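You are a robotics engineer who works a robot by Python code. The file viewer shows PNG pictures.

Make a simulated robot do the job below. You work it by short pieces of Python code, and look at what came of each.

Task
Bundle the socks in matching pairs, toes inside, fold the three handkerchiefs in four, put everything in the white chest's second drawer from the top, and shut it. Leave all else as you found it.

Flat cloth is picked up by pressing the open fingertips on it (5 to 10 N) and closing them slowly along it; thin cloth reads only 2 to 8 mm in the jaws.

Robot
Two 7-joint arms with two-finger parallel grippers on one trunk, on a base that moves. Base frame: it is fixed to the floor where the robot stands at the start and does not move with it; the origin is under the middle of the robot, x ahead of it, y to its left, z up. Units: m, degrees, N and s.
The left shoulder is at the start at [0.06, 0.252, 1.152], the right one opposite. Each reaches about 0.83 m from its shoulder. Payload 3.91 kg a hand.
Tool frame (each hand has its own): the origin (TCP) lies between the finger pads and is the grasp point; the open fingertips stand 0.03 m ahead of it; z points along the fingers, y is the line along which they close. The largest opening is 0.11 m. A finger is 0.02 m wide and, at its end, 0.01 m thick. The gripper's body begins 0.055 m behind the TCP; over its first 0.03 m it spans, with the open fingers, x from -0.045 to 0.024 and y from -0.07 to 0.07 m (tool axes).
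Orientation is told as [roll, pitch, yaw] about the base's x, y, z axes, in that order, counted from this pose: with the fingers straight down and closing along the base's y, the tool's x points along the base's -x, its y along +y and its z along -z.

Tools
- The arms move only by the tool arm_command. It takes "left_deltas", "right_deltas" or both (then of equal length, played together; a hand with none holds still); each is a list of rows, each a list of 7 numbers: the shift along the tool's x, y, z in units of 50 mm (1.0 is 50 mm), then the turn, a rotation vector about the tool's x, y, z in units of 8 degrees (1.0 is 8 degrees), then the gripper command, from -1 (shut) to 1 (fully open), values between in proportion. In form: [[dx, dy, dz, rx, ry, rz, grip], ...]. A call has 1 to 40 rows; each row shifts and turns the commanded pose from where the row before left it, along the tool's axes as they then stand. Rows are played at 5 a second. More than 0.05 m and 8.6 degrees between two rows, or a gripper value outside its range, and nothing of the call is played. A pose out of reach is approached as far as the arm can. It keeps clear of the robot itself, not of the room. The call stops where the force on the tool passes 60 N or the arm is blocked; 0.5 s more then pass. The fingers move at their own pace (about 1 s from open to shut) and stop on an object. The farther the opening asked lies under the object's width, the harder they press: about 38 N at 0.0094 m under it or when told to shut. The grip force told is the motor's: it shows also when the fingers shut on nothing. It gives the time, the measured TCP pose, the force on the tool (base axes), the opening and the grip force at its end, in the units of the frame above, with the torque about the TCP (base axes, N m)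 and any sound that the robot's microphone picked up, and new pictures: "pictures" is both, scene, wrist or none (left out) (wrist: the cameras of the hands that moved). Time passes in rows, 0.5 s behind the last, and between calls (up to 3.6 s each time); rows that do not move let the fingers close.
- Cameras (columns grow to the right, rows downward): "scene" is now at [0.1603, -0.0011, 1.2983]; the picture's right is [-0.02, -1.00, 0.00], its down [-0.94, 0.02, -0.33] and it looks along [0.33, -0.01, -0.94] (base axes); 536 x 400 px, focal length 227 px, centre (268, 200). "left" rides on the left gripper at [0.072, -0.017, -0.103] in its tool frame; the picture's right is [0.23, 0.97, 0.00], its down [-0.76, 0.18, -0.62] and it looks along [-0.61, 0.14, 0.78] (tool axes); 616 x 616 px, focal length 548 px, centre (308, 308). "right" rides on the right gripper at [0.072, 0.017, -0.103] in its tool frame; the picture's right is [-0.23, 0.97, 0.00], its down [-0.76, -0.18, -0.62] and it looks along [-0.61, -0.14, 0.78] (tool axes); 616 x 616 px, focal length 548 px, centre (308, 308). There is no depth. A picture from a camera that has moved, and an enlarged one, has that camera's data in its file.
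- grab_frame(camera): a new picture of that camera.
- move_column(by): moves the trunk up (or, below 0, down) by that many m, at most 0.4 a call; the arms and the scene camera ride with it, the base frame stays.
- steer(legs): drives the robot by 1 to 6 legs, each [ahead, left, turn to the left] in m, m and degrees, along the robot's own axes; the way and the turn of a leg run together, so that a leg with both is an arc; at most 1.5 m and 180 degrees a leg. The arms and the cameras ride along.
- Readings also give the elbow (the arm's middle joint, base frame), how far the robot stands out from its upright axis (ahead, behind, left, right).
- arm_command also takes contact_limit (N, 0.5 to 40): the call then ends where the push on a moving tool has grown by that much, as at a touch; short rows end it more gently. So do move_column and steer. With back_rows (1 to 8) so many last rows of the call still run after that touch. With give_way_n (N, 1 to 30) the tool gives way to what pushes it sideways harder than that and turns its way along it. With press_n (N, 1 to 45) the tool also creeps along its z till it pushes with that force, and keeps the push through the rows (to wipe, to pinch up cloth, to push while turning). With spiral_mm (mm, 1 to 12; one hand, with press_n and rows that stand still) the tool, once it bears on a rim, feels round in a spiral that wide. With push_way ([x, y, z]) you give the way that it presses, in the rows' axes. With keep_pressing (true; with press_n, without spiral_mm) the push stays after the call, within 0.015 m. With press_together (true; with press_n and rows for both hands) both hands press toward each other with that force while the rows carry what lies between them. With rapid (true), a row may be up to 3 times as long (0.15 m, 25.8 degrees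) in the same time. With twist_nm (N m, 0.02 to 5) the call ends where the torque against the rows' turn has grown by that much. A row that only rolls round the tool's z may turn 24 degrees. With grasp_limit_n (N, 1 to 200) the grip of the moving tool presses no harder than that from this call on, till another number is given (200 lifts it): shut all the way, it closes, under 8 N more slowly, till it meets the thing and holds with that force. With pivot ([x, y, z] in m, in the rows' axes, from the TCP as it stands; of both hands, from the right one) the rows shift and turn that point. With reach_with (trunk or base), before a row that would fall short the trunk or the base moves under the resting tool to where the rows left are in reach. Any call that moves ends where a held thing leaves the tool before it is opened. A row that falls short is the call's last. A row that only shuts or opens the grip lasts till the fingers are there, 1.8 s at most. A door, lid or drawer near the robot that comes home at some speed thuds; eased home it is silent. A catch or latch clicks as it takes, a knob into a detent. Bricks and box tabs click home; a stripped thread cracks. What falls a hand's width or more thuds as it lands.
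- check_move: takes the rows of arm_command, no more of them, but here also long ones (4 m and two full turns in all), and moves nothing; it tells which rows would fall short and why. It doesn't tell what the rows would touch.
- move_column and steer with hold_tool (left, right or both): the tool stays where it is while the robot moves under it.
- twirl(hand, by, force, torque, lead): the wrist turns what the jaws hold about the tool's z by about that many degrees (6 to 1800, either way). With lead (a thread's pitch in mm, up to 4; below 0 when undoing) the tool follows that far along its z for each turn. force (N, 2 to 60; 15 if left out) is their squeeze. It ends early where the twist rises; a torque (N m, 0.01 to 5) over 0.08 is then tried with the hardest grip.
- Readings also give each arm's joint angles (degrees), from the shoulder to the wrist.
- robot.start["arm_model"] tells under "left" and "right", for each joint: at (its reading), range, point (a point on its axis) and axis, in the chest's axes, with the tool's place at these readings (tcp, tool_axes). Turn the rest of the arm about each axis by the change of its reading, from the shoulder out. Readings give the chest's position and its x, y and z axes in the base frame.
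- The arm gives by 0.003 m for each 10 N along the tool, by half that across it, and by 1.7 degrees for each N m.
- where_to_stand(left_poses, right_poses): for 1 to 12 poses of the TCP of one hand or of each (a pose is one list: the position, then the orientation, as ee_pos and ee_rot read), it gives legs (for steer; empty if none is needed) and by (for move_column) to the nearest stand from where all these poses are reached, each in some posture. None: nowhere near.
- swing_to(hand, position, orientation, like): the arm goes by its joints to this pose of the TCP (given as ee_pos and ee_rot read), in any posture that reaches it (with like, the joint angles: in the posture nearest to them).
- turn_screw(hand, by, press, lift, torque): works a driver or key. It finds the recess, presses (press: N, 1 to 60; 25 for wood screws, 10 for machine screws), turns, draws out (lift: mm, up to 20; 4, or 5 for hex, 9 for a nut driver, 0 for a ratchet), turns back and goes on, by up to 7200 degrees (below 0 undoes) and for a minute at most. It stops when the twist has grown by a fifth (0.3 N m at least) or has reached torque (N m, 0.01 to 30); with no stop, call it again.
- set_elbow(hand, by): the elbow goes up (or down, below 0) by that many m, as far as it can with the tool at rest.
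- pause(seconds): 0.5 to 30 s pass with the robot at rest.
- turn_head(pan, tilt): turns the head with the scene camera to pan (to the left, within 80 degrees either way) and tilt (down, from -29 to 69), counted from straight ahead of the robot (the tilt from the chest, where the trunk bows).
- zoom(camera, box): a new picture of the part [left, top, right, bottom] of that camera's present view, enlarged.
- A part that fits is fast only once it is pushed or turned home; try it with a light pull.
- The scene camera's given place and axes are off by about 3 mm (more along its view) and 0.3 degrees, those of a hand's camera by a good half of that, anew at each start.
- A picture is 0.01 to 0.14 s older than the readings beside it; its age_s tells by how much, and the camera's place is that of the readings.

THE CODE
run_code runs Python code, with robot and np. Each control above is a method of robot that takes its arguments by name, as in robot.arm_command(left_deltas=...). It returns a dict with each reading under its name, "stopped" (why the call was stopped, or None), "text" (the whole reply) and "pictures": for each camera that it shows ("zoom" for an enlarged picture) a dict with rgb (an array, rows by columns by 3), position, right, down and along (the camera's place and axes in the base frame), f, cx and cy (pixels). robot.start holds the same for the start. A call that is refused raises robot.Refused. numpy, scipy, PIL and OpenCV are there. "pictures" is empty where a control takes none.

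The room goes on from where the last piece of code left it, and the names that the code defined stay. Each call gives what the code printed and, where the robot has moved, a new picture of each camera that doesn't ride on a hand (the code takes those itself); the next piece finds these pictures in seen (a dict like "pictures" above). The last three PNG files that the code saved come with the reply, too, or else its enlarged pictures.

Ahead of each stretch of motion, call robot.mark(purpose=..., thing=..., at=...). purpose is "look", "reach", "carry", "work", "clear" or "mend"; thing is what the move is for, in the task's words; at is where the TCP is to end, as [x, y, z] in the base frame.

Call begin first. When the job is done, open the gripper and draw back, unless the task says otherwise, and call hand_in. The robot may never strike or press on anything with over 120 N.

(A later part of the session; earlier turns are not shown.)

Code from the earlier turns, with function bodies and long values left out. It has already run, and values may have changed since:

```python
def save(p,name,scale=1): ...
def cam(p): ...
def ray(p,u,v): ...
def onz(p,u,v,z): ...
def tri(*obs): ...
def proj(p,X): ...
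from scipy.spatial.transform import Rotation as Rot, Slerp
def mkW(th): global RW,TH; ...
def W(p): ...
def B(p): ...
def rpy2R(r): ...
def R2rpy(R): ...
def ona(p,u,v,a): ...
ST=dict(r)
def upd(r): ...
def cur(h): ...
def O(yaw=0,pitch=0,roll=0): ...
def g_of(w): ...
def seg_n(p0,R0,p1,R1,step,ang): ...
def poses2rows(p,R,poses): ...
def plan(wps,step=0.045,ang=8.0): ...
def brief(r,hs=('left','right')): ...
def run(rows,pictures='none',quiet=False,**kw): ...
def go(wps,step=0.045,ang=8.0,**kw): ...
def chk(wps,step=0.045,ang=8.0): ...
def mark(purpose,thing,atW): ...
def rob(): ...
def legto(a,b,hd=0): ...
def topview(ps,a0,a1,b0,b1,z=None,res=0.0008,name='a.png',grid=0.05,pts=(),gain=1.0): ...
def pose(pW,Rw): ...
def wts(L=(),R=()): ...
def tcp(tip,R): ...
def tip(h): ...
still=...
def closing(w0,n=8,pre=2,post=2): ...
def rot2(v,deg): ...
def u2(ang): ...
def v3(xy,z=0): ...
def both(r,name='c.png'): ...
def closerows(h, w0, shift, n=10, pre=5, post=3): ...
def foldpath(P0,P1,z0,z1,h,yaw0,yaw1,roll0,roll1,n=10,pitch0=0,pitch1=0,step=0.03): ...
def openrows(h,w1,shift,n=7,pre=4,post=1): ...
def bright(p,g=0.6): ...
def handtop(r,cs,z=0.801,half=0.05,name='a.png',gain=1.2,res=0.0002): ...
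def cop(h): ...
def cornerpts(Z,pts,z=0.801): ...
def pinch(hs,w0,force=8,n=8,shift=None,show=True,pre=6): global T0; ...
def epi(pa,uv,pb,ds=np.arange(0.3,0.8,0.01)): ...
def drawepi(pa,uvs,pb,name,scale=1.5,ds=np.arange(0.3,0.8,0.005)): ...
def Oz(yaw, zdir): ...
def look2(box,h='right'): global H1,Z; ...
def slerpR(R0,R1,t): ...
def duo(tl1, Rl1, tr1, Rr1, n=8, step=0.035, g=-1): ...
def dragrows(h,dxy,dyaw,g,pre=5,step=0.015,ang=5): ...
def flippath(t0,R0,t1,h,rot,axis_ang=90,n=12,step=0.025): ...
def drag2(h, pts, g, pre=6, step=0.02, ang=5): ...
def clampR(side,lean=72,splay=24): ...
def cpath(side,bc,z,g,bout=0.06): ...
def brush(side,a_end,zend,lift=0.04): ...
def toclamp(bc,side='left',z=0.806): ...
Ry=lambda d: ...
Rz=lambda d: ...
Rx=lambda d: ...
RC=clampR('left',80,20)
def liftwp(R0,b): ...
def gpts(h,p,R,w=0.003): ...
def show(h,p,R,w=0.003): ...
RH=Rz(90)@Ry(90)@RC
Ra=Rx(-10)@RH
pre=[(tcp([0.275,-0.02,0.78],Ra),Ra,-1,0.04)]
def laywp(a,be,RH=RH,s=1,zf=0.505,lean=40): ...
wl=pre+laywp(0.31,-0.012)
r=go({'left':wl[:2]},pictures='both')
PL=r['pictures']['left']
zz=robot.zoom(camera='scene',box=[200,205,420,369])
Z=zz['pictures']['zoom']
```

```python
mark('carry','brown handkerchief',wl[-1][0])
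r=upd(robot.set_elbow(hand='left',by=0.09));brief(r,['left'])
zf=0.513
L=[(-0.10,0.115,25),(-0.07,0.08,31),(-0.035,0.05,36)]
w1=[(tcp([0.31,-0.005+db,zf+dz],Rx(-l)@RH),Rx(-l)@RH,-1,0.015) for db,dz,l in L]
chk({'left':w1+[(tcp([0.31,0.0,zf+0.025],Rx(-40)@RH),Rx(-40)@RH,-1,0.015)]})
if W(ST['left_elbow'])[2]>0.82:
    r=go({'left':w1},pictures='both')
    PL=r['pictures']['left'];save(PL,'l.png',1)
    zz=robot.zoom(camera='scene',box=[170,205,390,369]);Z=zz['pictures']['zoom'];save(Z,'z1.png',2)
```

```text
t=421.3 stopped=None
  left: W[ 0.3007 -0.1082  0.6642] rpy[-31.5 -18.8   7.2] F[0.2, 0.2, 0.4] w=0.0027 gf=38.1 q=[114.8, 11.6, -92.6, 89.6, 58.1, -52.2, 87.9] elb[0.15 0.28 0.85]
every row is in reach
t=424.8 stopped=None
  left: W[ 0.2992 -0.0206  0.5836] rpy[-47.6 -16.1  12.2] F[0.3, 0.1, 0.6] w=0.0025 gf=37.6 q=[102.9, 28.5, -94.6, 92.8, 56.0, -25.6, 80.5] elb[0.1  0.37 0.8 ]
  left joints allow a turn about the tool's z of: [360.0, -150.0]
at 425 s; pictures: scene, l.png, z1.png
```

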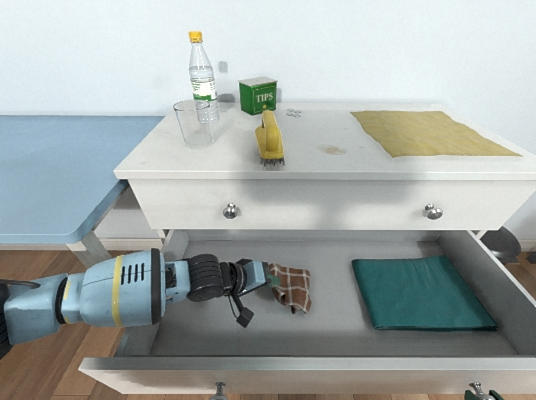

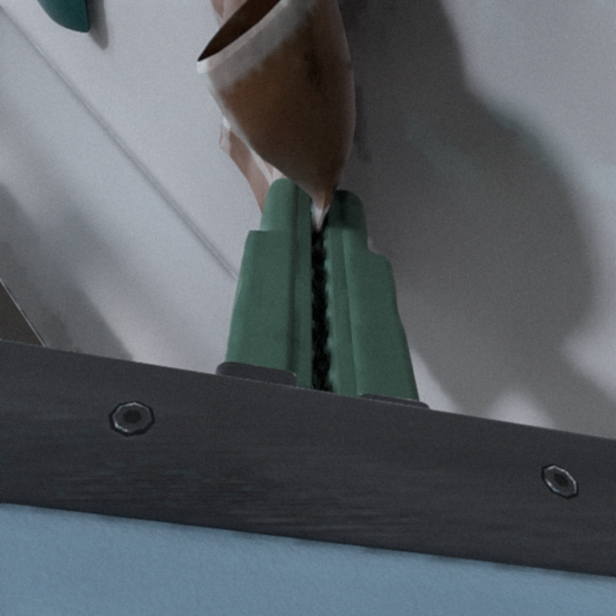

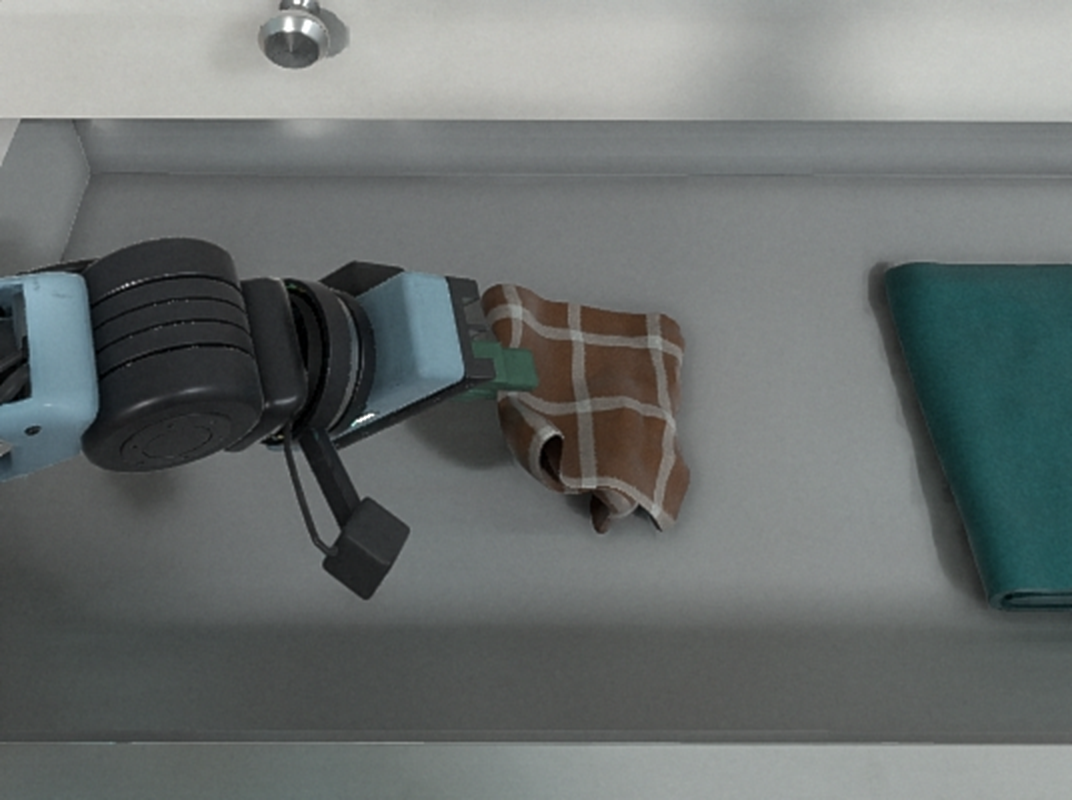

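```python
Re=Rx(-40)@RH
r=go({'left':[(tcp([0.31,0.003,zf+0.022],Re),Re,-1,0.006)]},contact_limit=4,pictures='both')
PL=r['pictures']['left'];save(PL,'l.png',1)
zz=robot.zoom(camera='scene',box=[220,240,340,330]);Z=zz['pictures']['zoom'];save(Z,'z1.png',2);print(tip('left'))
```

```text
t=427.4 stopped=None
  left: W[0.3002 0.0254 0.5521] rpy[-51.6 -15.3  13.2] F[0.4, 0.1, 0.8] w=0.0025 gf=37.8 q=[103.3, 33.4, -101.4, 90.1, 68.8, -12.5, 68.1] elb[0.09 0.4  0.8 ]
  left joints allow a turn about the tool's z of: [360.0, -160.0]
[0.3103 0.0037 0.5341]
at 428 s; pictures: scene, l.png, z1.png
```

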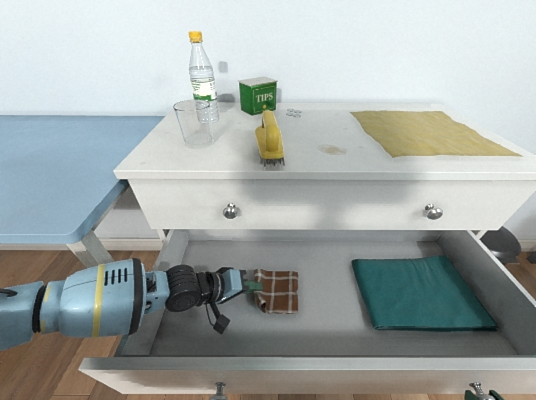

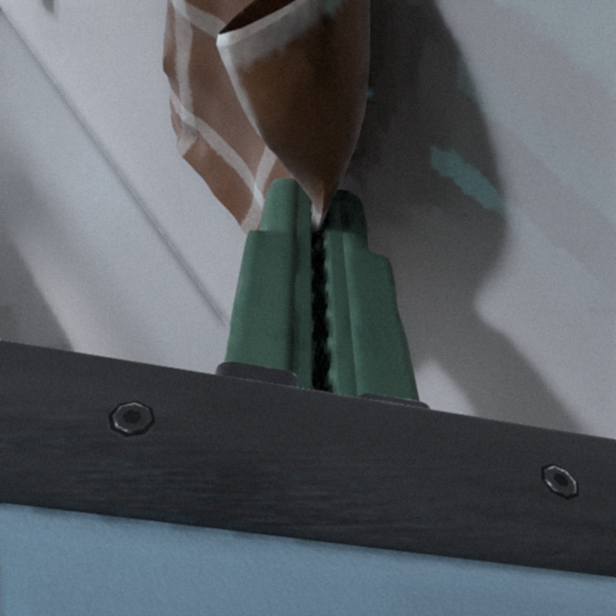

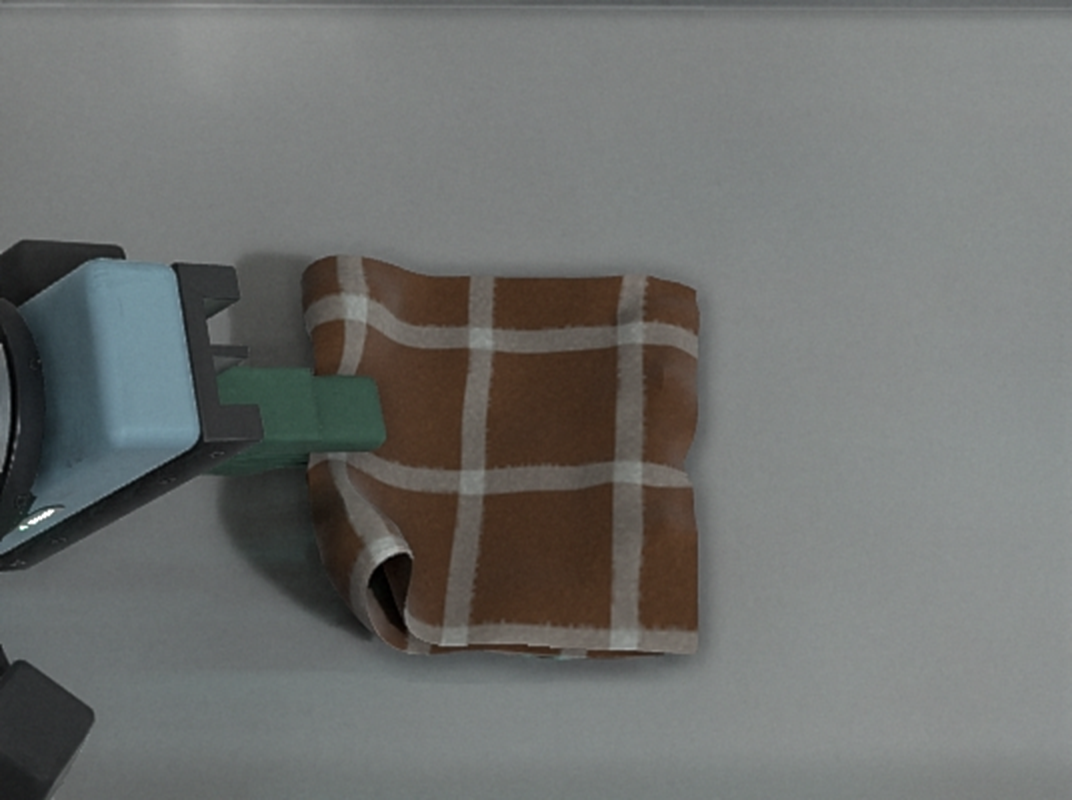

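```python
pR,RR=cur('right')
g1=g_of(0.022)
RlA=clampR('left',25,0);RrA=clampR('right',25,0)
Rm=Rx(-25)@RH
wp={'left':[(None,None,g1),(tcp([0.31,0.012,0.536],Re),Re,g1,0.005),(tcp([0.31,0.05,0.545],Re),Re,g1,0.012),(tcp([0.29,0.07,0.62],Rm),Rm,g1,0.04),(tcp([0.19,0.12,0.76],RlA),RlA,g_of(0.05),0.045)],
    'right':[(None,None,g_of(0.06)),(None,None,g_of(0.06)),(pR-0.035*RR[:,2],RR,g_of(0.06)),(pR+[-0.025,0.0,0.12],O(20,-45),g_of(0.055)),(tcp([0.19,-0.15,0.76],RrA),RrA,g_of(0.05))]}
r=chk(wp)
print({k:len(v) for k,v in plan(wp).items()})
```

```text
right hand would fall short: row 9, 10, 11, 12, 13, 14, 15, 16, 17, 18, 19, 20, 21, 22 (row 9: joint 4 at its end (1 is at the shoulder); short by 0.035 m and 7.0 degrees; another posture of the arm reaches the last pose; with reach_with the robot looks for a place from which the rows are in reach)
{'left_deltas': 24, 'right_deltas': 24}
at 428 s; pictures: scene
```

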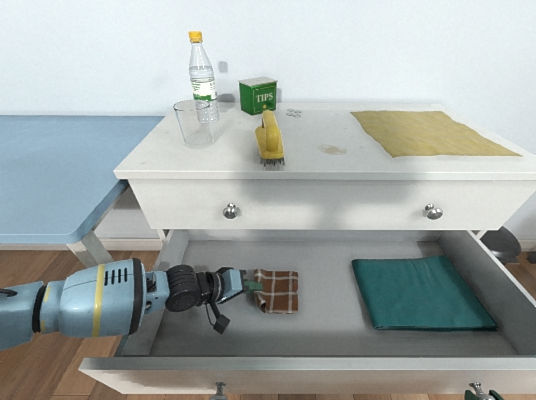

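```python
Rr2=O(0,-45)
wp={'left':[(None,None,g1),(tcp([0.31,0.012,0.536],Re),Re,g1,0.005),(tcp([0.31,0.05,0.545],Re),Re,g1,0.012),(tcp([0.27,0.075,0.63],Rm),Rm,g_of(0.04),0.04)],
    'right':[(None,None,g_of(0.06)),(None,None,g_of(0.06)),(pR+[-0.008,0,0.008],O(0,-50),g_of(0.06)),(pR+[-0.016,0,0.025],Rr2,g_of(0.06))]}
show('right',pR+[-0.016,0,0.025],Rr2,0.06)
r=chk(wp)
if 'every row' in r['text']:
    mark('clear','brown handkerchief',wp['left'][-1][0])
    r=go(wp)
    zz=robot.zoom(camera='scene',box=[220,240,340,330]);Z=zz['pictures']['zoom'];save(Z,'z1.png',2)
```

```text
fing [ 0.003 -0.46   0.578] [ 0.068 -0.36   0.643]
   body [-0.038 -0.48   0.628] [ 0.032 -0.34   0.698]
   cam [-0.127 -0.423  0.588] [-0.053 -0.363  0.663]
   wrist [-0.169 -0.464  0.659] [-0.014 -0.355  0.814]
every row is in reach
t=431.1 stopped=None
  left: W[0.2599 0.0916 0.6536] rpy[-36.5 -17.9   8.8] F[0.3, 0.0, 0.6] w=0.0396 gf=0.1 q=[117.2, 47.5, -100.5, 115.1, 61.4, -37.4, 80.7] elb[0.07 0.47 0.88]
  right: W[ 0.0389 -0.412   0.6062] rpy[ -0.3 -44.7   0.3] F[0.2, 0.4, 0.4] w=0.0601 gf=0.1 q=[30.1, 103.4, -62.7, 143.7, -35.7, -50.8, 120.9] elb[-0.15 -0.59  0.98]
  left joints allow a turn about the tool's z of: [320.0, -100.0]
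  right joints allow a turn about the tool's z of: [50.0, -340.0]
at 431 s; pictures: scene, z1.png
```

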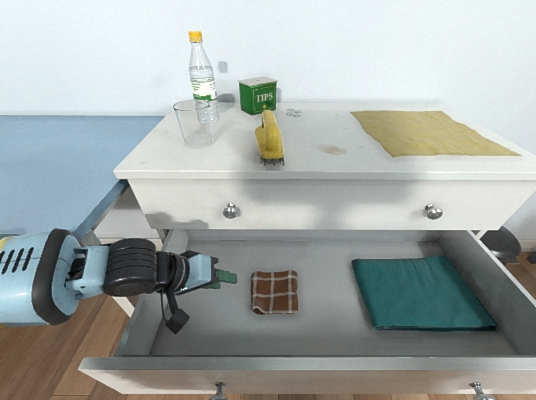

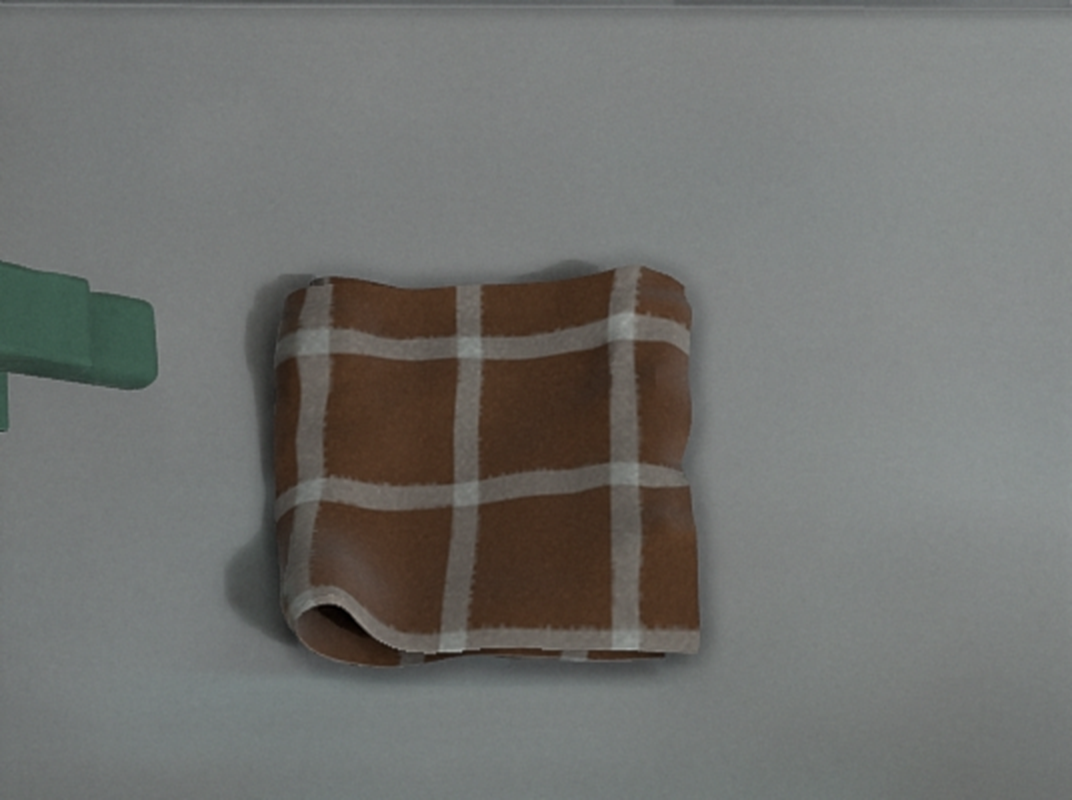

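```python
for u,v in [(280,300),(690,280),(700,652),(295,650)]: print(W(onz(Z,u/2,v/2,0.515)))
mark('reach','white and green handkerchiefs',[0.26,0.09,0.87])
r=upd(robot.move_column(by=0.22));brief(r,['left','right']);print(ST['trunk travel left (down, up)'],W(ST['chest position']))
RlA=clampR('left',40,0);RrA=clampR('right',40,0)
wp={'left':[(tcp([0.175,0.115,0.90],RlA),RlA,g_of(0.05))],'right':[(tcp([0.175,-0.14,0.90],RrA),RrA,g_of(0.05))]}
r=chk(wp)
```

```text
[0.3575 0.0368 0.515 ]
[ 0.3646 -0.0987  0.515 ]
[ 0.2444 -0.0893  0.515 ]
[0.2453 0.0265 0.515 ]
t=434.3 stopped=None
  left: W[0.2596 0.0916 0.8719] rpy[-36.6 -17.5   8.7] F[0.2, 0.1, 0.7] w=0.0396 gf=0.1 q=[75.3, 40.4, -62.3, 105.4, 64.1, -57.0, 58.4] elb[0.   0.44 0.99]
  right: W[ 0.0386 -0.4129  0.8247] rpy[ -0.4 -44.6   0.2] F[0.2, -0.2, -0.1] w=0.0601 gf=0.0 q=[29.2, 98.9, -64.6, 140.3, -21.6, -45.5, 109.2] elb[-0.21 -0.6   1.18]
[-0.417, 0.097] [-0.233  -0.0105  1.1644]
right hand would fall short: row 2, 3, 4, 5, 6, 7, 8, 9 (row 2: joint 4 at its end (1 is at the shoulder); short by 0.008 m and 2.0 degrees; another posture of the arm reaches the last pose; with reach_with the robot looks for a place from which the rows are in reach)
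at 434 s; pictures: scene
```

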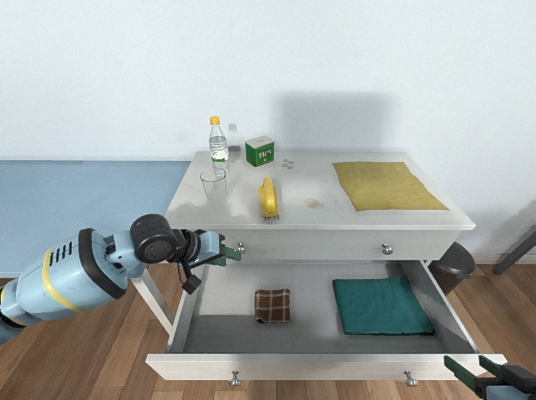

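```python
pl,Rl=cur('left')
Rl1=slerpR(Rl,RlA,0.45) if False else Rl@Rot.from_rotvec(0.45*Rot.from_matrix(Rl.T@RlA).as_rotvec()).as_matrix()
Rr1=O(35,-30,-10)
wp={'left':[(tcp([0.225,0.095,0.88],Rl1),Rl1,g_of(0.045)),(tcp([0.175,0.115,0.90],RlA),RlA,g_of(0.05))],'right':[(tcp([0.16,-0.32,0.86],Rr1),Rr1,g_of(0.055)),(tcp([0.175,-0.14,0.90],RrA),RrA,g_of(0.05))]}
r=chk(wp)
if 'every row' in r['text']:
    mark('reach','white and green handkerchiefs',[0.23,1.04,0.81])
    r=go(wp);print(ST['stands out'])
    if not r['stopped']:
        l1=legto(-0.265,0.55);l2=[0.135,0.41,0.0]
        r=upd(robot.steer(legs=[l1,l2]));print(r['stopped'],rob());save(r['pictures']['scene'],'s.png',2)
```

```text
every row is in reach
t=437.8 stopped=None
  left: W[0.1561 0.115  0.9241] rpy[ 40.6   0.2 -90.1] F[0.6, 0.0, 0.6] w=0.0486 gf=0.1 q=[100.4, 38.0, -94.4, 137.3, 32.1, -96.2, 7.8] elb[0.06 0.42 1.08]
  right: W[ 0.1549 -0.139   0.9251] rpy[-40.4   0.2  90.1] F[0.5, 0.4, 0.7] w=0.0512 gf=0.0 q=[74.7, 35.1, -68.3, 137.5, 21.9, -106.1, -12.9] elb[ 0.01 -0.43  0.98]
  left joints allow a turn about the tool's z of: [230.0, -250.0]
  right joints allow a turn about the tool's z of: [190.0, -220.0]
[0.48, 0.28, 0.5, 0.49]
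None (array([-0.1447,  0.9648]), np.float64(0.5))
at 447 s; pictures: scene, s.png
```

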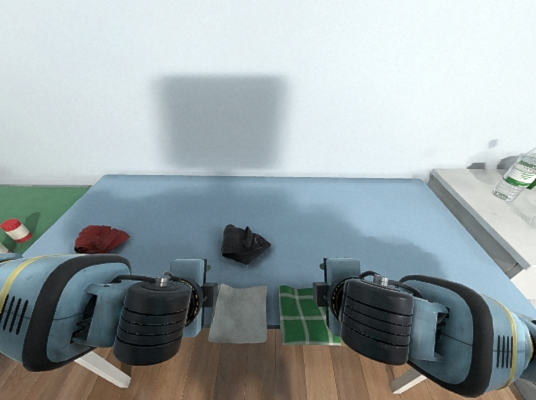

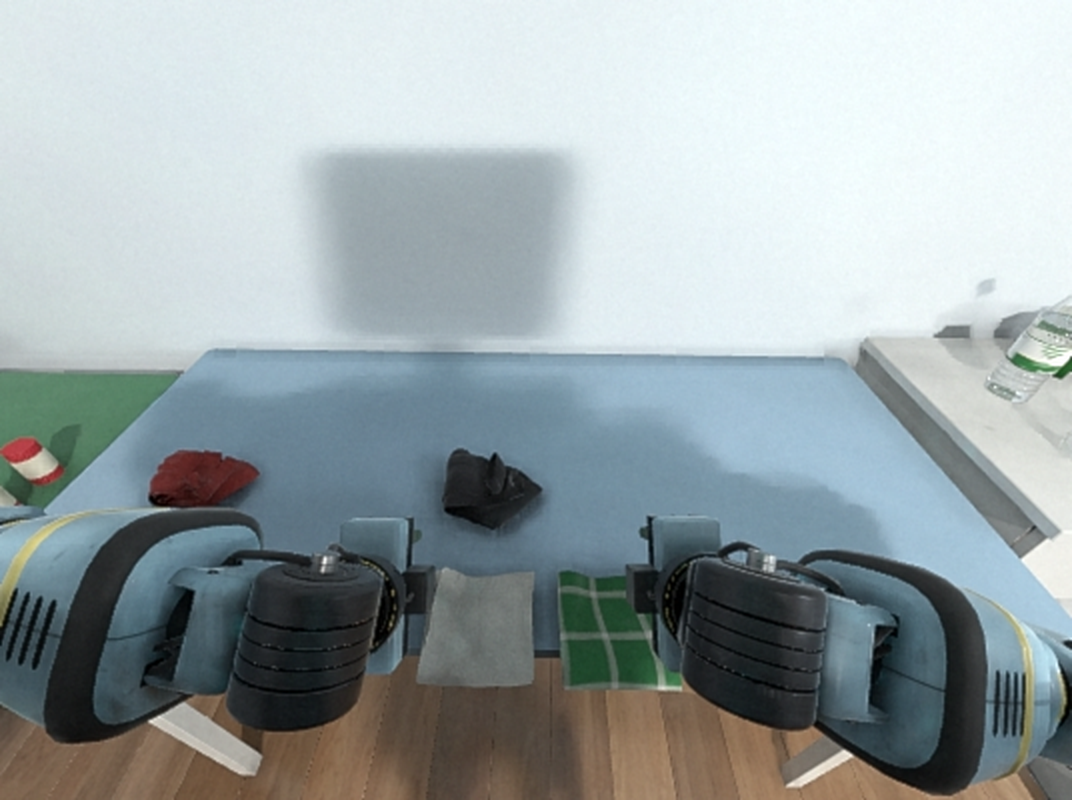

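```python
zz=robot.zoom(camera='scene',box=[195,255,355,365]);Z=zz['pictures']['zoom'];save(Z,'z1.png',2)
_=topview(Z,0.18,0.40,0.78,1.13,z=0.805,res=0.0004,name='a.png',gain=1.3)
print(tip('left'),tip('right'))
```

```text
[0.3058 1.0989 0.9013] [0.3089 0.8444 0.9023]
at 447 s; pictures: z1.png, a.png
```

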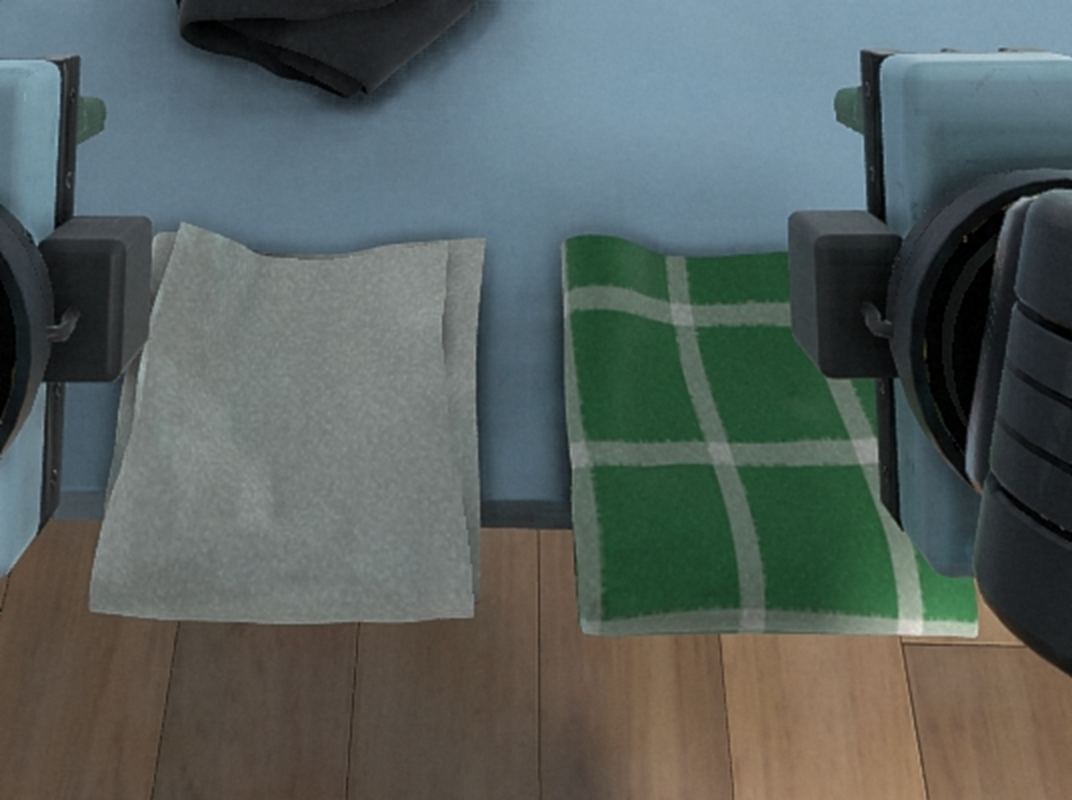

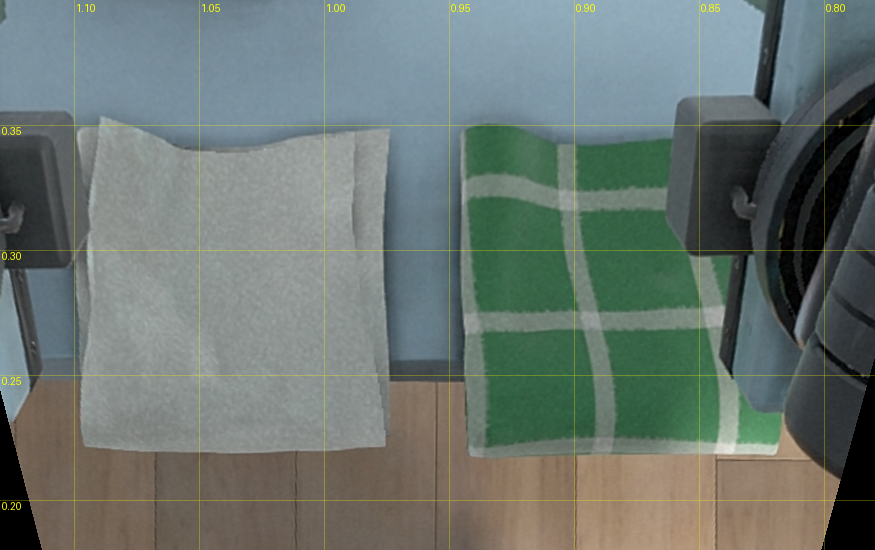

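```python
def cp2(side,bc,z,g,ar=0.205):
    s=1 if side=='left' else -1
    Ra,Rb,Rc=clampR(side,62,8),clampR(side,78,17),clampR(side,80,20)
    return [(tcp([0.255,bc+s*0.035,0.872],Ra),Ra,g),(tcp([ar+0.004,bc+s*0.017,0.838],Rb),Rb,g),(tcp([ar,bc+s*0.015,z+0.001],Rc),Rc,g,0.02),(tcp([0.24,bc+s*0.004,z],Rc),Rc,g,0.02)]
wp={'left':cp2('left',1.030,0.805,g_of(0.05)),'right':cp2('right',0.875,0.802,g_of(0.05))}
r=chk(wp)
```

```text
right hand would fall short: row 2, 3, 4, 5, 6 (row 2: joint 4 at its end (1 is at the shoulder); short by 0.012 m and 4.0 degrees; another posture of the arm reaches the last pose; with reach_with the robot looks for a place from which the rows are in reach)
at 447 s; pictures: scene
```

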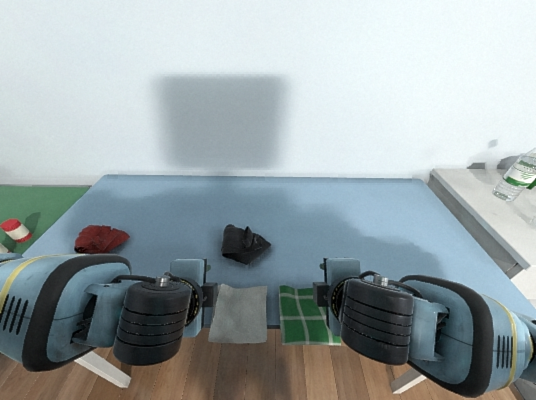

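```python
def cp2(side,bc,z,g,ar=0.205):
    s=1 if side=='left' else -1
    Ra,Rb,Rc=clampR(side,72,4),clampR(side,81,12),clampR(side,80,20)
    return [(tcp([0.275,bc+s*0.025,0.862],Ra),Ra,g),(tcp([ar+0.005,bc+s*0.012,0.835],Rb),Rb,g),(tcp([ar,bc+s*0.012,z+0.001],Rc),Rc,g,0.02),(tcp([0.24,bc+s*0.004,z],Rc),Rc,g,0.02)]
wp={'left':cp2('left',1.030,0.805,g_of(0.05)),'right':cp2('right',0.875,0.802,g_of(0.05))}
for w in wp['right']: print(w[0]);show('right',w[0],w[1],0.05)
r=chk(wp)
```

```text
[0.2465 0.848  0.8713]
   fing [0.194 0.832 0.829] [0.286 0.861 0.926]
   body [0.141 0.817 0.822] [0.218 0.891 0.964]
   cam [0.112 0.734 0.851] [0.182 0.793 0.924]
   wrist [0.002 0.777 0.859] [0.141 0.894 0.997]
[0.181  0.8568 0.8397]
   fing [0.133 0.835 0.8  ] [0.217 0.874 0.89 ]
   body [0.079 0.814 0.779] [0.144 0.892 0.922]
   cam [0.059 0.726 0.806] [0.128 0.792 0.873]
   wrist [-0.065  0.754  0.806] [0.069 0.883 0.93 ]
[0.1772 0.8529 0.8082]
   fing [0.129 0.825 0.769] [0.214 0.874 0.859]
   body [0.072 0.798 0.749] [0.146 0.881 0.892]
   cam [0.066 0.708 0.776] [0.141 0.78  0.844]
   wrist [-0.065  0.72   0.777] [0.078 0.86  0.903]
[0.2122 0.8609 0.8072]
   fing [0.164 0.833 0.768] [0.249 0.882 0.858]
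   body [0.107 0.806 0.748] [0.181 0.889 0.891]
   cam [0.101 0.716 0.775] [0.176 0.788 0.843]
   wrist [-0.03   0.728  0.776] [0.113 0.868 0.902]
every row is in reach
at 447 s; pictures: scene
```

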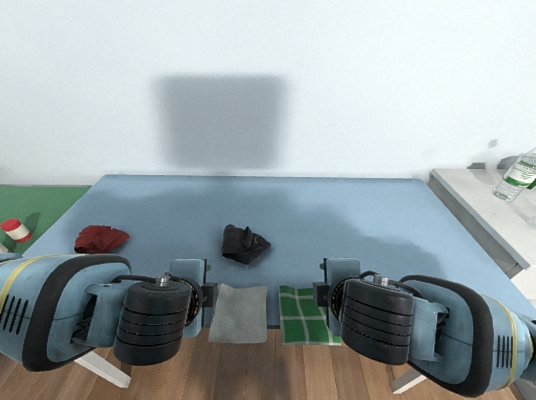

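```python
def cp2(side,bc,z,g,ar=0.205):
    s=1 if side=='left' else -1
    Ra,Rb,Rc=clampR(side,72,4),clampR(side,85,10),clampR(side,80,20)
    return [(tcp([0.275,bc+s*0.025,0.864],Ra),Ra,g_of(0.035)),(tcp([ar+0.003,bc+s*0.012,0.85],Rb),Rb,g_of(0.035)),(tcp([ar,bc+s*0.012,z+0.001],Rc),Rc,g,0.015),(tcp([0.24,bc+s*0.004,z],Rc),Rc,g,0.02)]
wp={'left':cp2('left',1.030,0.805,g_of(0.052)),'right':cp2('right',0.875,0.802,g_of(0.052))}
r=chk(wp)
if 'every row' in r['text']:
    mark('reach','white and green handkerchiefs',wp['left'][-1][0])
    r=go(wp,pictures='both');both(r,'b.png');print(tip('left'),tip('right'))
```

```text
every row is in reach
t=450.6 stopped=None
  left: W[0.2126 1.0452 0.8099] rpy[  80.     0.1 -109.9] F[0.5, 0.1, 0.6] w=0.0516 gf=0.0 q=[70.8, 35.2, -117.5, 124.6, -53.4, -84.8, 13.2] elb[0.11 1.39 0.94]
  right: W[0.2125 0.8616 0.8073] rpy[-80.1   0.1 109.8] F[0.0, -0.3, 0.0] w=0.052 gf=0.1 q=[61.5, 43.7, -108.2, 126.1, -59.1, -77.4, 11.7] elb[0.07 0.51 0.94]
  left joints allow a turn about the tool's z of: [200.0, -240.0]
  right joints allow a turn about the tool's z of: [170.0, -200.0]
[0.2403 1.0351 0.8047] [0.2403 0.8716 0.8021]
at 451 s; pictures: scene, b.png
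```

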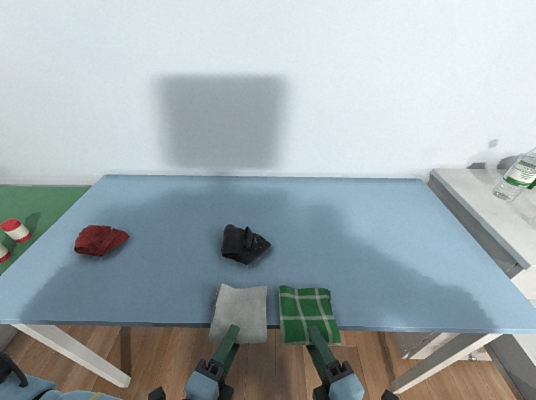

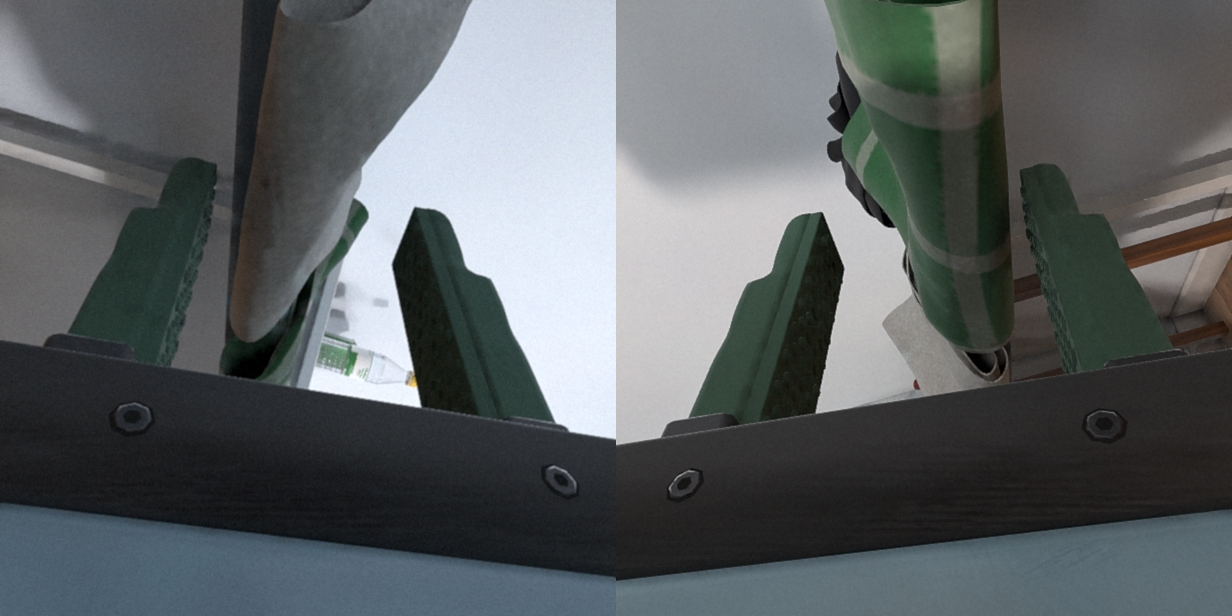

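```python
SD1=robot.zoom(camera='scene',box=[205,212,285,272])['pictures']['zoom'];SR1=robot.zoom(camera='scene',box=[62,210,142,270])['pictures']['zoom']
RCl,RCr=clampR('left',80,20),clampR('right',80,20)
r=go({'left':[(tcp([0.252,1.031,0.805],RCl),RCl,g_of(0.04))],'right':[(tcp([0.251,0.875,0.803],RCr),RCr,g_of(0.042))]},quiet=True)
print(ST['left_ft_force'],ST['right_ft_force'])
r=run({'left_deltas':still(-1,1),'right_deltas':still(-1,1)})
wp={'left':liftwp(RCl,1.031),'right':liftwp(RCr,0.875)}
for h,s in (('left',1),('right',-1)):
    p,R,g,st=wp[h][-1];wp[h][-1]=(p+[0,s*0.03,0.01],R,g,st)
c=chk(wp)
if 'every row' in c['text'] and 0.001<ST['left_width']<0.008 and 0.001<ST['right_width']<0.008:
    mark('carry','white and green handkerchiefs',wp['left'][-1][0])
    r=go(wp,pictures='both')
    zz=robot.zoom(camera='scene',box=[170,230,370,380]);save(zz['pictures']['zoom'],'z1.png',2)
save(SD1,'sd.png',1.5);save(SR1,'sr.png',1.5)
```

```text
[0.3, 0.2, 0.6] [0.2, 0.0, 0.3]
t=452.2 stopped=None
  left: W[0.2236 1.041  0.8106] rpy[  80.1    0.1 -109.9] F[0.4, 0.2, 1.1] w=0.0027 gf=37.8 q=[71.5, 34.7, -116.2, 123.5, -52.0, -83.6, 13.4] elb[0.11 1.39 0.94]
  right: W[0.2229 0.8642 0.8083] rpy[-79.9   0.  110.3] F[0.1, -0.1, 0.3] w=0.0025 gf=38.1 q=[62.5, 43.6, -107.2, 125.6, -57.4, -75.8, 11.7] elb[0.08 0.51 0.94]
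  left_mean force: [0.33, 0.13, 0.81]
  right_mean force: [0.09, -0.13, 0.2]
  left joints allow a turn about the tool's z of: [210.0, -250.0]
  right joints allow a turn about the tool's z of: [170.0, -200.0]
every row is in reach
t=455.1 stopped=None
  left: W[0.2771 1.0718 0.9983] rpy[  0.3 -19.7 -93.7] F[0.2, 0.0, 0.4] w=0.0025 gf=37.9 q=[109.0, 42.0, -78.8, 119.3, 95.3, -79.6, -17.7] elb[0.18 1.42 1.13]
  right: W[0.2754 0.8345 0.998 ] rpy[ -0.7 -19.9  93.4] F[0.2, -0.3, -0.3] w=0.0024 gf=37.5 q=[104.1, 48.3, -72.9, 122.6, 94.5, -82.3, -19.3] elb[0.16 0.49 1.12]
  left joints allow a turn about the tool's z of: [150.0, -190.0]
  right joints allow a turn about the tool's z of: [190.0, -150.0]
at 456 s; pictures: scene, z1.png, sd.png, sr.png
```

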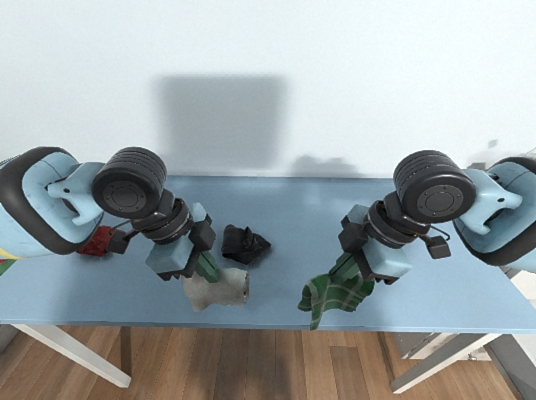

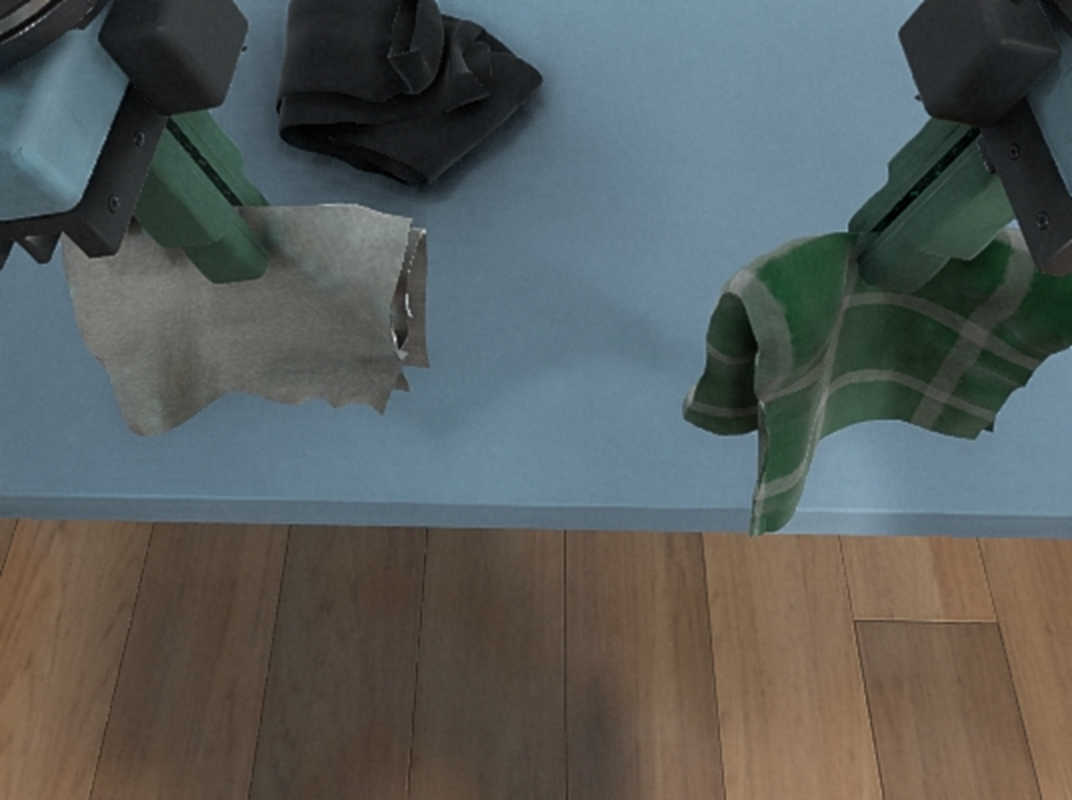

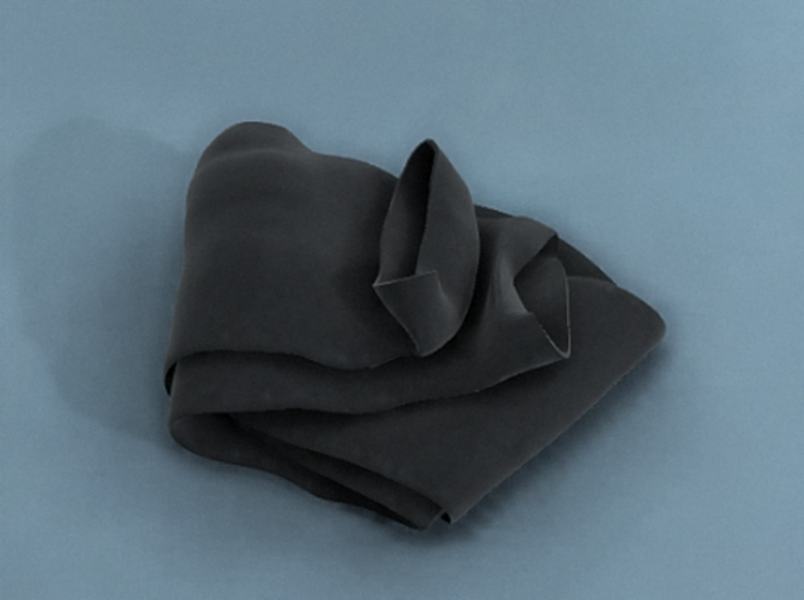

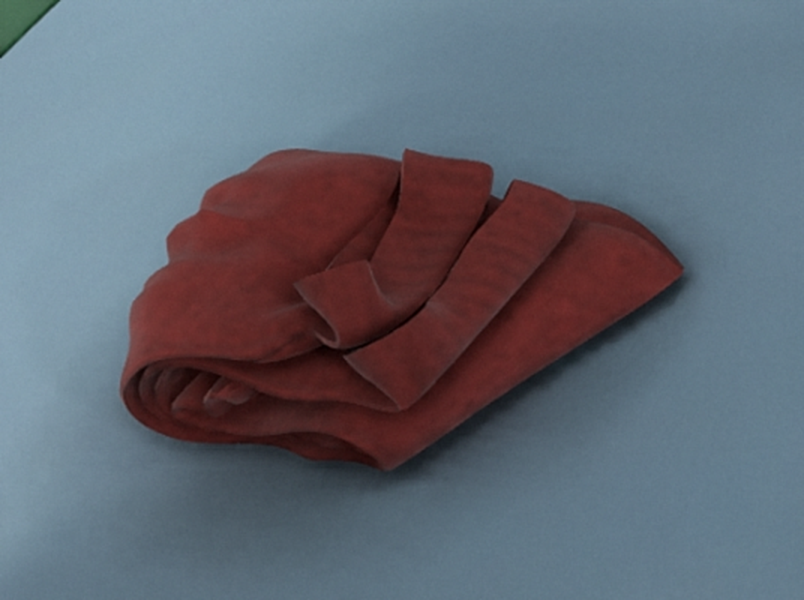

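```python
mark('carry','white and green handkerchiefs',[0.15,0.09,0.80])
l1=legto(-0.262,0.60);l2=[0.0,-0.61,0.0]
r=upd(robot.steer(legs=[l1,l2]));print(r['stopped'],rob(),tip('left'),tip('right'))
if not r['stopped'] and rob()[0][0]<-0.24:
    r=upd(robot.move_column(by=-0.19));brief(r,['left','right'])
    S=robot.grab_frame(camera='scene')['pictures']['scene'];save(S,'s.png',2)
```

```text
None (array([-0.2465, -0.0254]), np.float64(1.0)) [0.1676 0.0712 0.9691] [ 0.1677 -0.1453  0.9695]
t=468.7 stopped=None
  left: W[0.1681 0.0824 0.8088] rpy[  0.6 -19.7 -93.6] F[0.3, 0.0, 0.3] w=0.0025 gf=37.7 q=[100.5, 37.3, -55.5, 127.0, 86.1, -96.7, -11.9] elb[0.1  0.42 0.86]
  right: W[ 0.1678 -0.1547  0.8087] rpy[ -1.1 -19.8  93.7] F[0.3, -0.3, -0.1] w=0.0024 gf=37.9 q=[96.6, 43.6, -50.4, 130.2, 87.3, -97.2, -14.0] elb[ 0.08 -0.48  0.85]
at 469 s; pictures: scene, s.png
```

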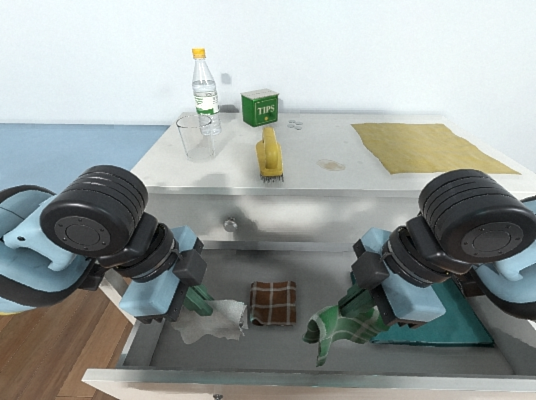

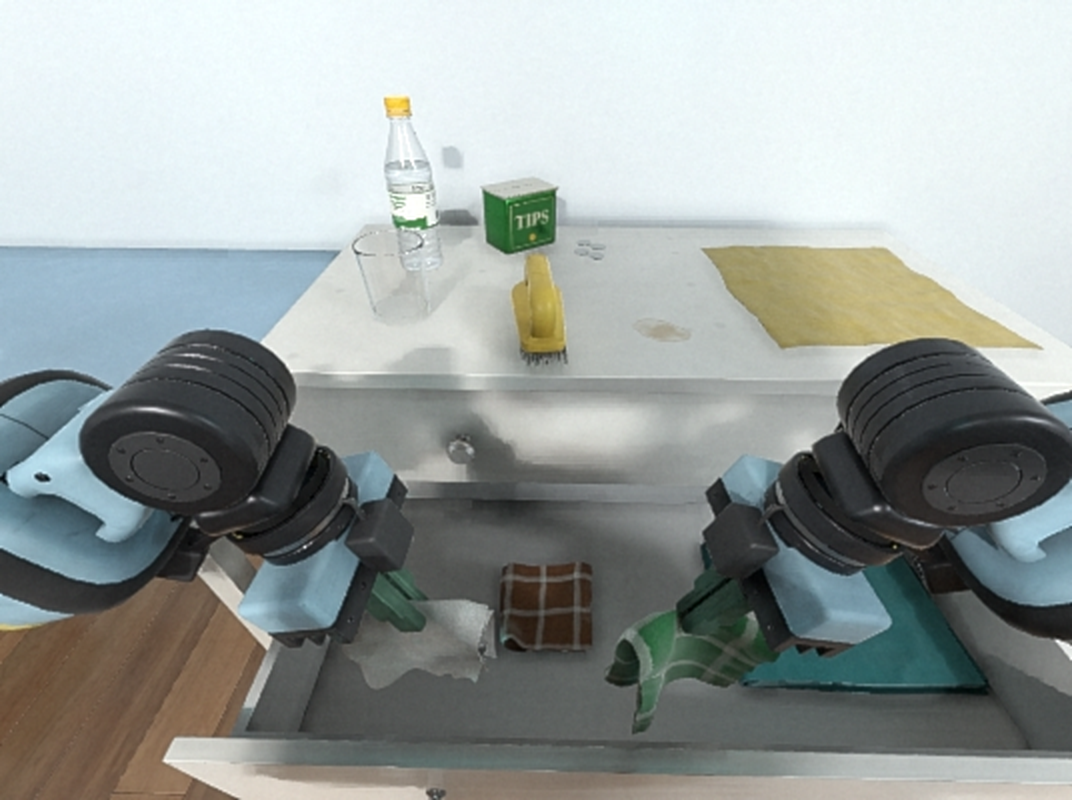

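```python
RHl=Rz(90)@Ry(90)@RCl;RHr=Rz(-90)@Ry(90)@RCr
zf=0.512
def lay2(RH,a,be,lean=33):
    L=[(0.108,0.14,14),(0.098,0.112,21),(0.07,0.078,27),(0.035,0.047,31),(0,0.024,lean)]
    return [(tcp([a,be+db,zf+dz],Rx(l)@RH),Rx(l)@RH,-1,0.015 if i else 0.035) for i,(db,dz,l) in enumerate(L)]
Ql=Rz(-25)@RHl;Qr=Rz(25)@RHr
wl=[(tcp([0.265,0.165,0.77],Ql),Ql,-1,0.035)]+lay2(RHl,0.31,0.10)
wr=[(tcp([0.265,-0.14,0.77],Qr),Qr,-1,0.035)]+lay2(RHr,0.31,-0.217)
for h,w in (('left',wl[1]),('left',wl[-1]),('right',wr[1]),('right',wr[-1])): print(h,w[0]);show(h,w[0],w[1])
c=chk({'left':wl,'right':wr})
```

```text
left [0.2999 0.2063 0.6802]
   fing [0.274 0.182 0.648] [0.32  0.227 0.723]
   body [0.245 0.128 0.718] [0.328 0.275 0.781]
   cam [0.155 0.157 0.717] [0.227 0.224 0.787]
   wrist [0.167 0.139 0.784] [0.308 0.254 0.924]
left [0.2999 0.0892 0.5621]
   fing [0.274 0.053 0.529] [0.32  0.112 0.609]
   body [ 0.245 -0.014  0.575] [0.328 0.138 0.677]
   cam [0.155 0.009 0.583] [0.227 0.092 0.666]
   wrist [ 0.167 -0.048  0.649] [0.308 0.094 0.798]
right [ 0.2999 -0.1208  0.6777]
   fing [ 0.274 -0.157  0.644] [ 0.32  -0.098  0.724]
   body [ 0.245 -0.222  0.689] [ 0.328 -0.076  0.793]
   cam [ 0.155 -0.18   0.706] [ 0.227 -0.1    0.791]
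   wrist [ 0.167 -0.265  0.761] [ 0.307 -0.121  0.911]
right [ 0.2999 -0.2365  0.5564]
   fing [ 0.274 -0.281  0.525] [ 0.32  -0.207  0.602]
   body [ 0.245 -0.352  0.54 ] [ 0.328 -0.216  0.674]
   cam [ 0.155 -0.321  0.572] [ 0.227 -0.234  0.662]
   wrist [ 0.167 -0.434  0.605] [ 0.307 -0.28   0.76 ]
every row is in reach
at 469 s; pictures: scene
```

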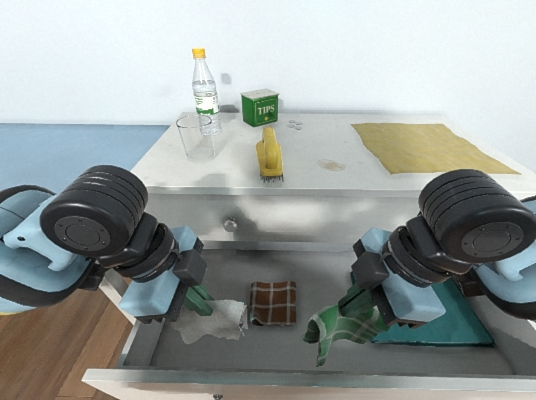

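```python
def lay2(RH,a,be,off):
    L=[(0.108,0.14,20),(0.098,0.112,28),(0.07,0.078,34),(0.035,0.047,38),(0,0.023,40)]
    return [(tcp([a,be+db,zf+dz],Rx(l+off)@RH),Rx(l+off)@RH,-1,0.015 if i else 0.035) for i,(db,dz,l) in enumerate(L)]
Ql=Rz(-25)@Rx(15)@RHl;Qr=Rz(25)@RHr
wl=[(tcp([0.265,0.17,0.765],Ql),Ql,-1,0.035)]+lay2(RHl,0.31,0.10,10)
wr=[(tcp([0.265,-0.14,0.765],Qr),Qr,-1,0.035)]+lay2(RHr,0.31,-0.217,-10)
for h,w in (('left',wl[1]),('left',wl[-1]),('right',wr[-1])): print(h,w[0]);show(h,w[0],w[1])
c=chk({'left':wl,'right':wr})
if 'every row' in c['text']:
    mark('carry','white and green handkerchiefs',wl[-1][0])
    r=go({'left':wl[:2],'right':wr[:2]},pictures='both');both(r,'b.png')
    zz=robot.zoom(camera='scene',box=[150,210,400,397]);Z=zz['pictures']['zoom'];save(Z,'z1.png',2)
```

```text
left [0.2999 0.1986 0.6786]
   fing [0.274 0.164 0.645] [0.32  0.22  0.725]
   body [0.245 0.099 0.696] [0.328 0.251 0.792]
   cam [0.155 0.123 0.702] [0.227 0.204 0.784]
   wrist [0.167 0.071 0.769] [0.308 0.21  0.916]
left [0.2999 0.0821 0.5568]
   fing [0.274 0.039 0.525] [0.32  0.111 0.603]
   body [ 0.245 -0.034  0.546] [0.328 0.109 0.674]
   cam [ 0.155 -0.018  0.561] [0.227 0.072 0.649]
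   wrist [ 0.167 -0.105  0.614] [0.308 0.047 0.769]
right [ 0.2999 -0.2354  0.5564]
   fing [ 0.274 -0.279  0.525] [ 0.32  -0.206  0.602]
   body [ 0.245 -0.349  0.544] [ 0.328 -0.211  0.675]
   cam [ 0.155 -0.317  0.574] [ 0.227 -0.23   0.664]
   wrist [ 0.167 -0.426  0.611] [ 0.307 -0.272  0.766]
every row is in reach
t=472.4 stopped=None
  left: W[0.299  0.1981 0.6768] rpy[ 21.9 -17.2 -10.3] F[0.3, -0.3, 0.3] w=0.0025 gf=38.6 q=[93.1, 35.5, -68.7, 108.6, 36.7, -105.7, 52.3] elb[0.08 0.4  0.82]
  right: W[ 0.2991 -0.1187  0.6772] rpy[ 20.8 -19.3  -3.8] F[0.5, 0.0, 0.0] w=0.0024 gf=38.4 q=[81.5, 32.5, -53.9, 110.0, 48.5, -80.2, 60.4] elb[ 0.07 -0.43  0.77]
  left joints allow a turn about the tool's z of: [250.0, -140.0]
  right joints allow a turn about the tool's z of: [160.0, -280.0]
at 473 s; pictures: scene, b.png, z1.png
```

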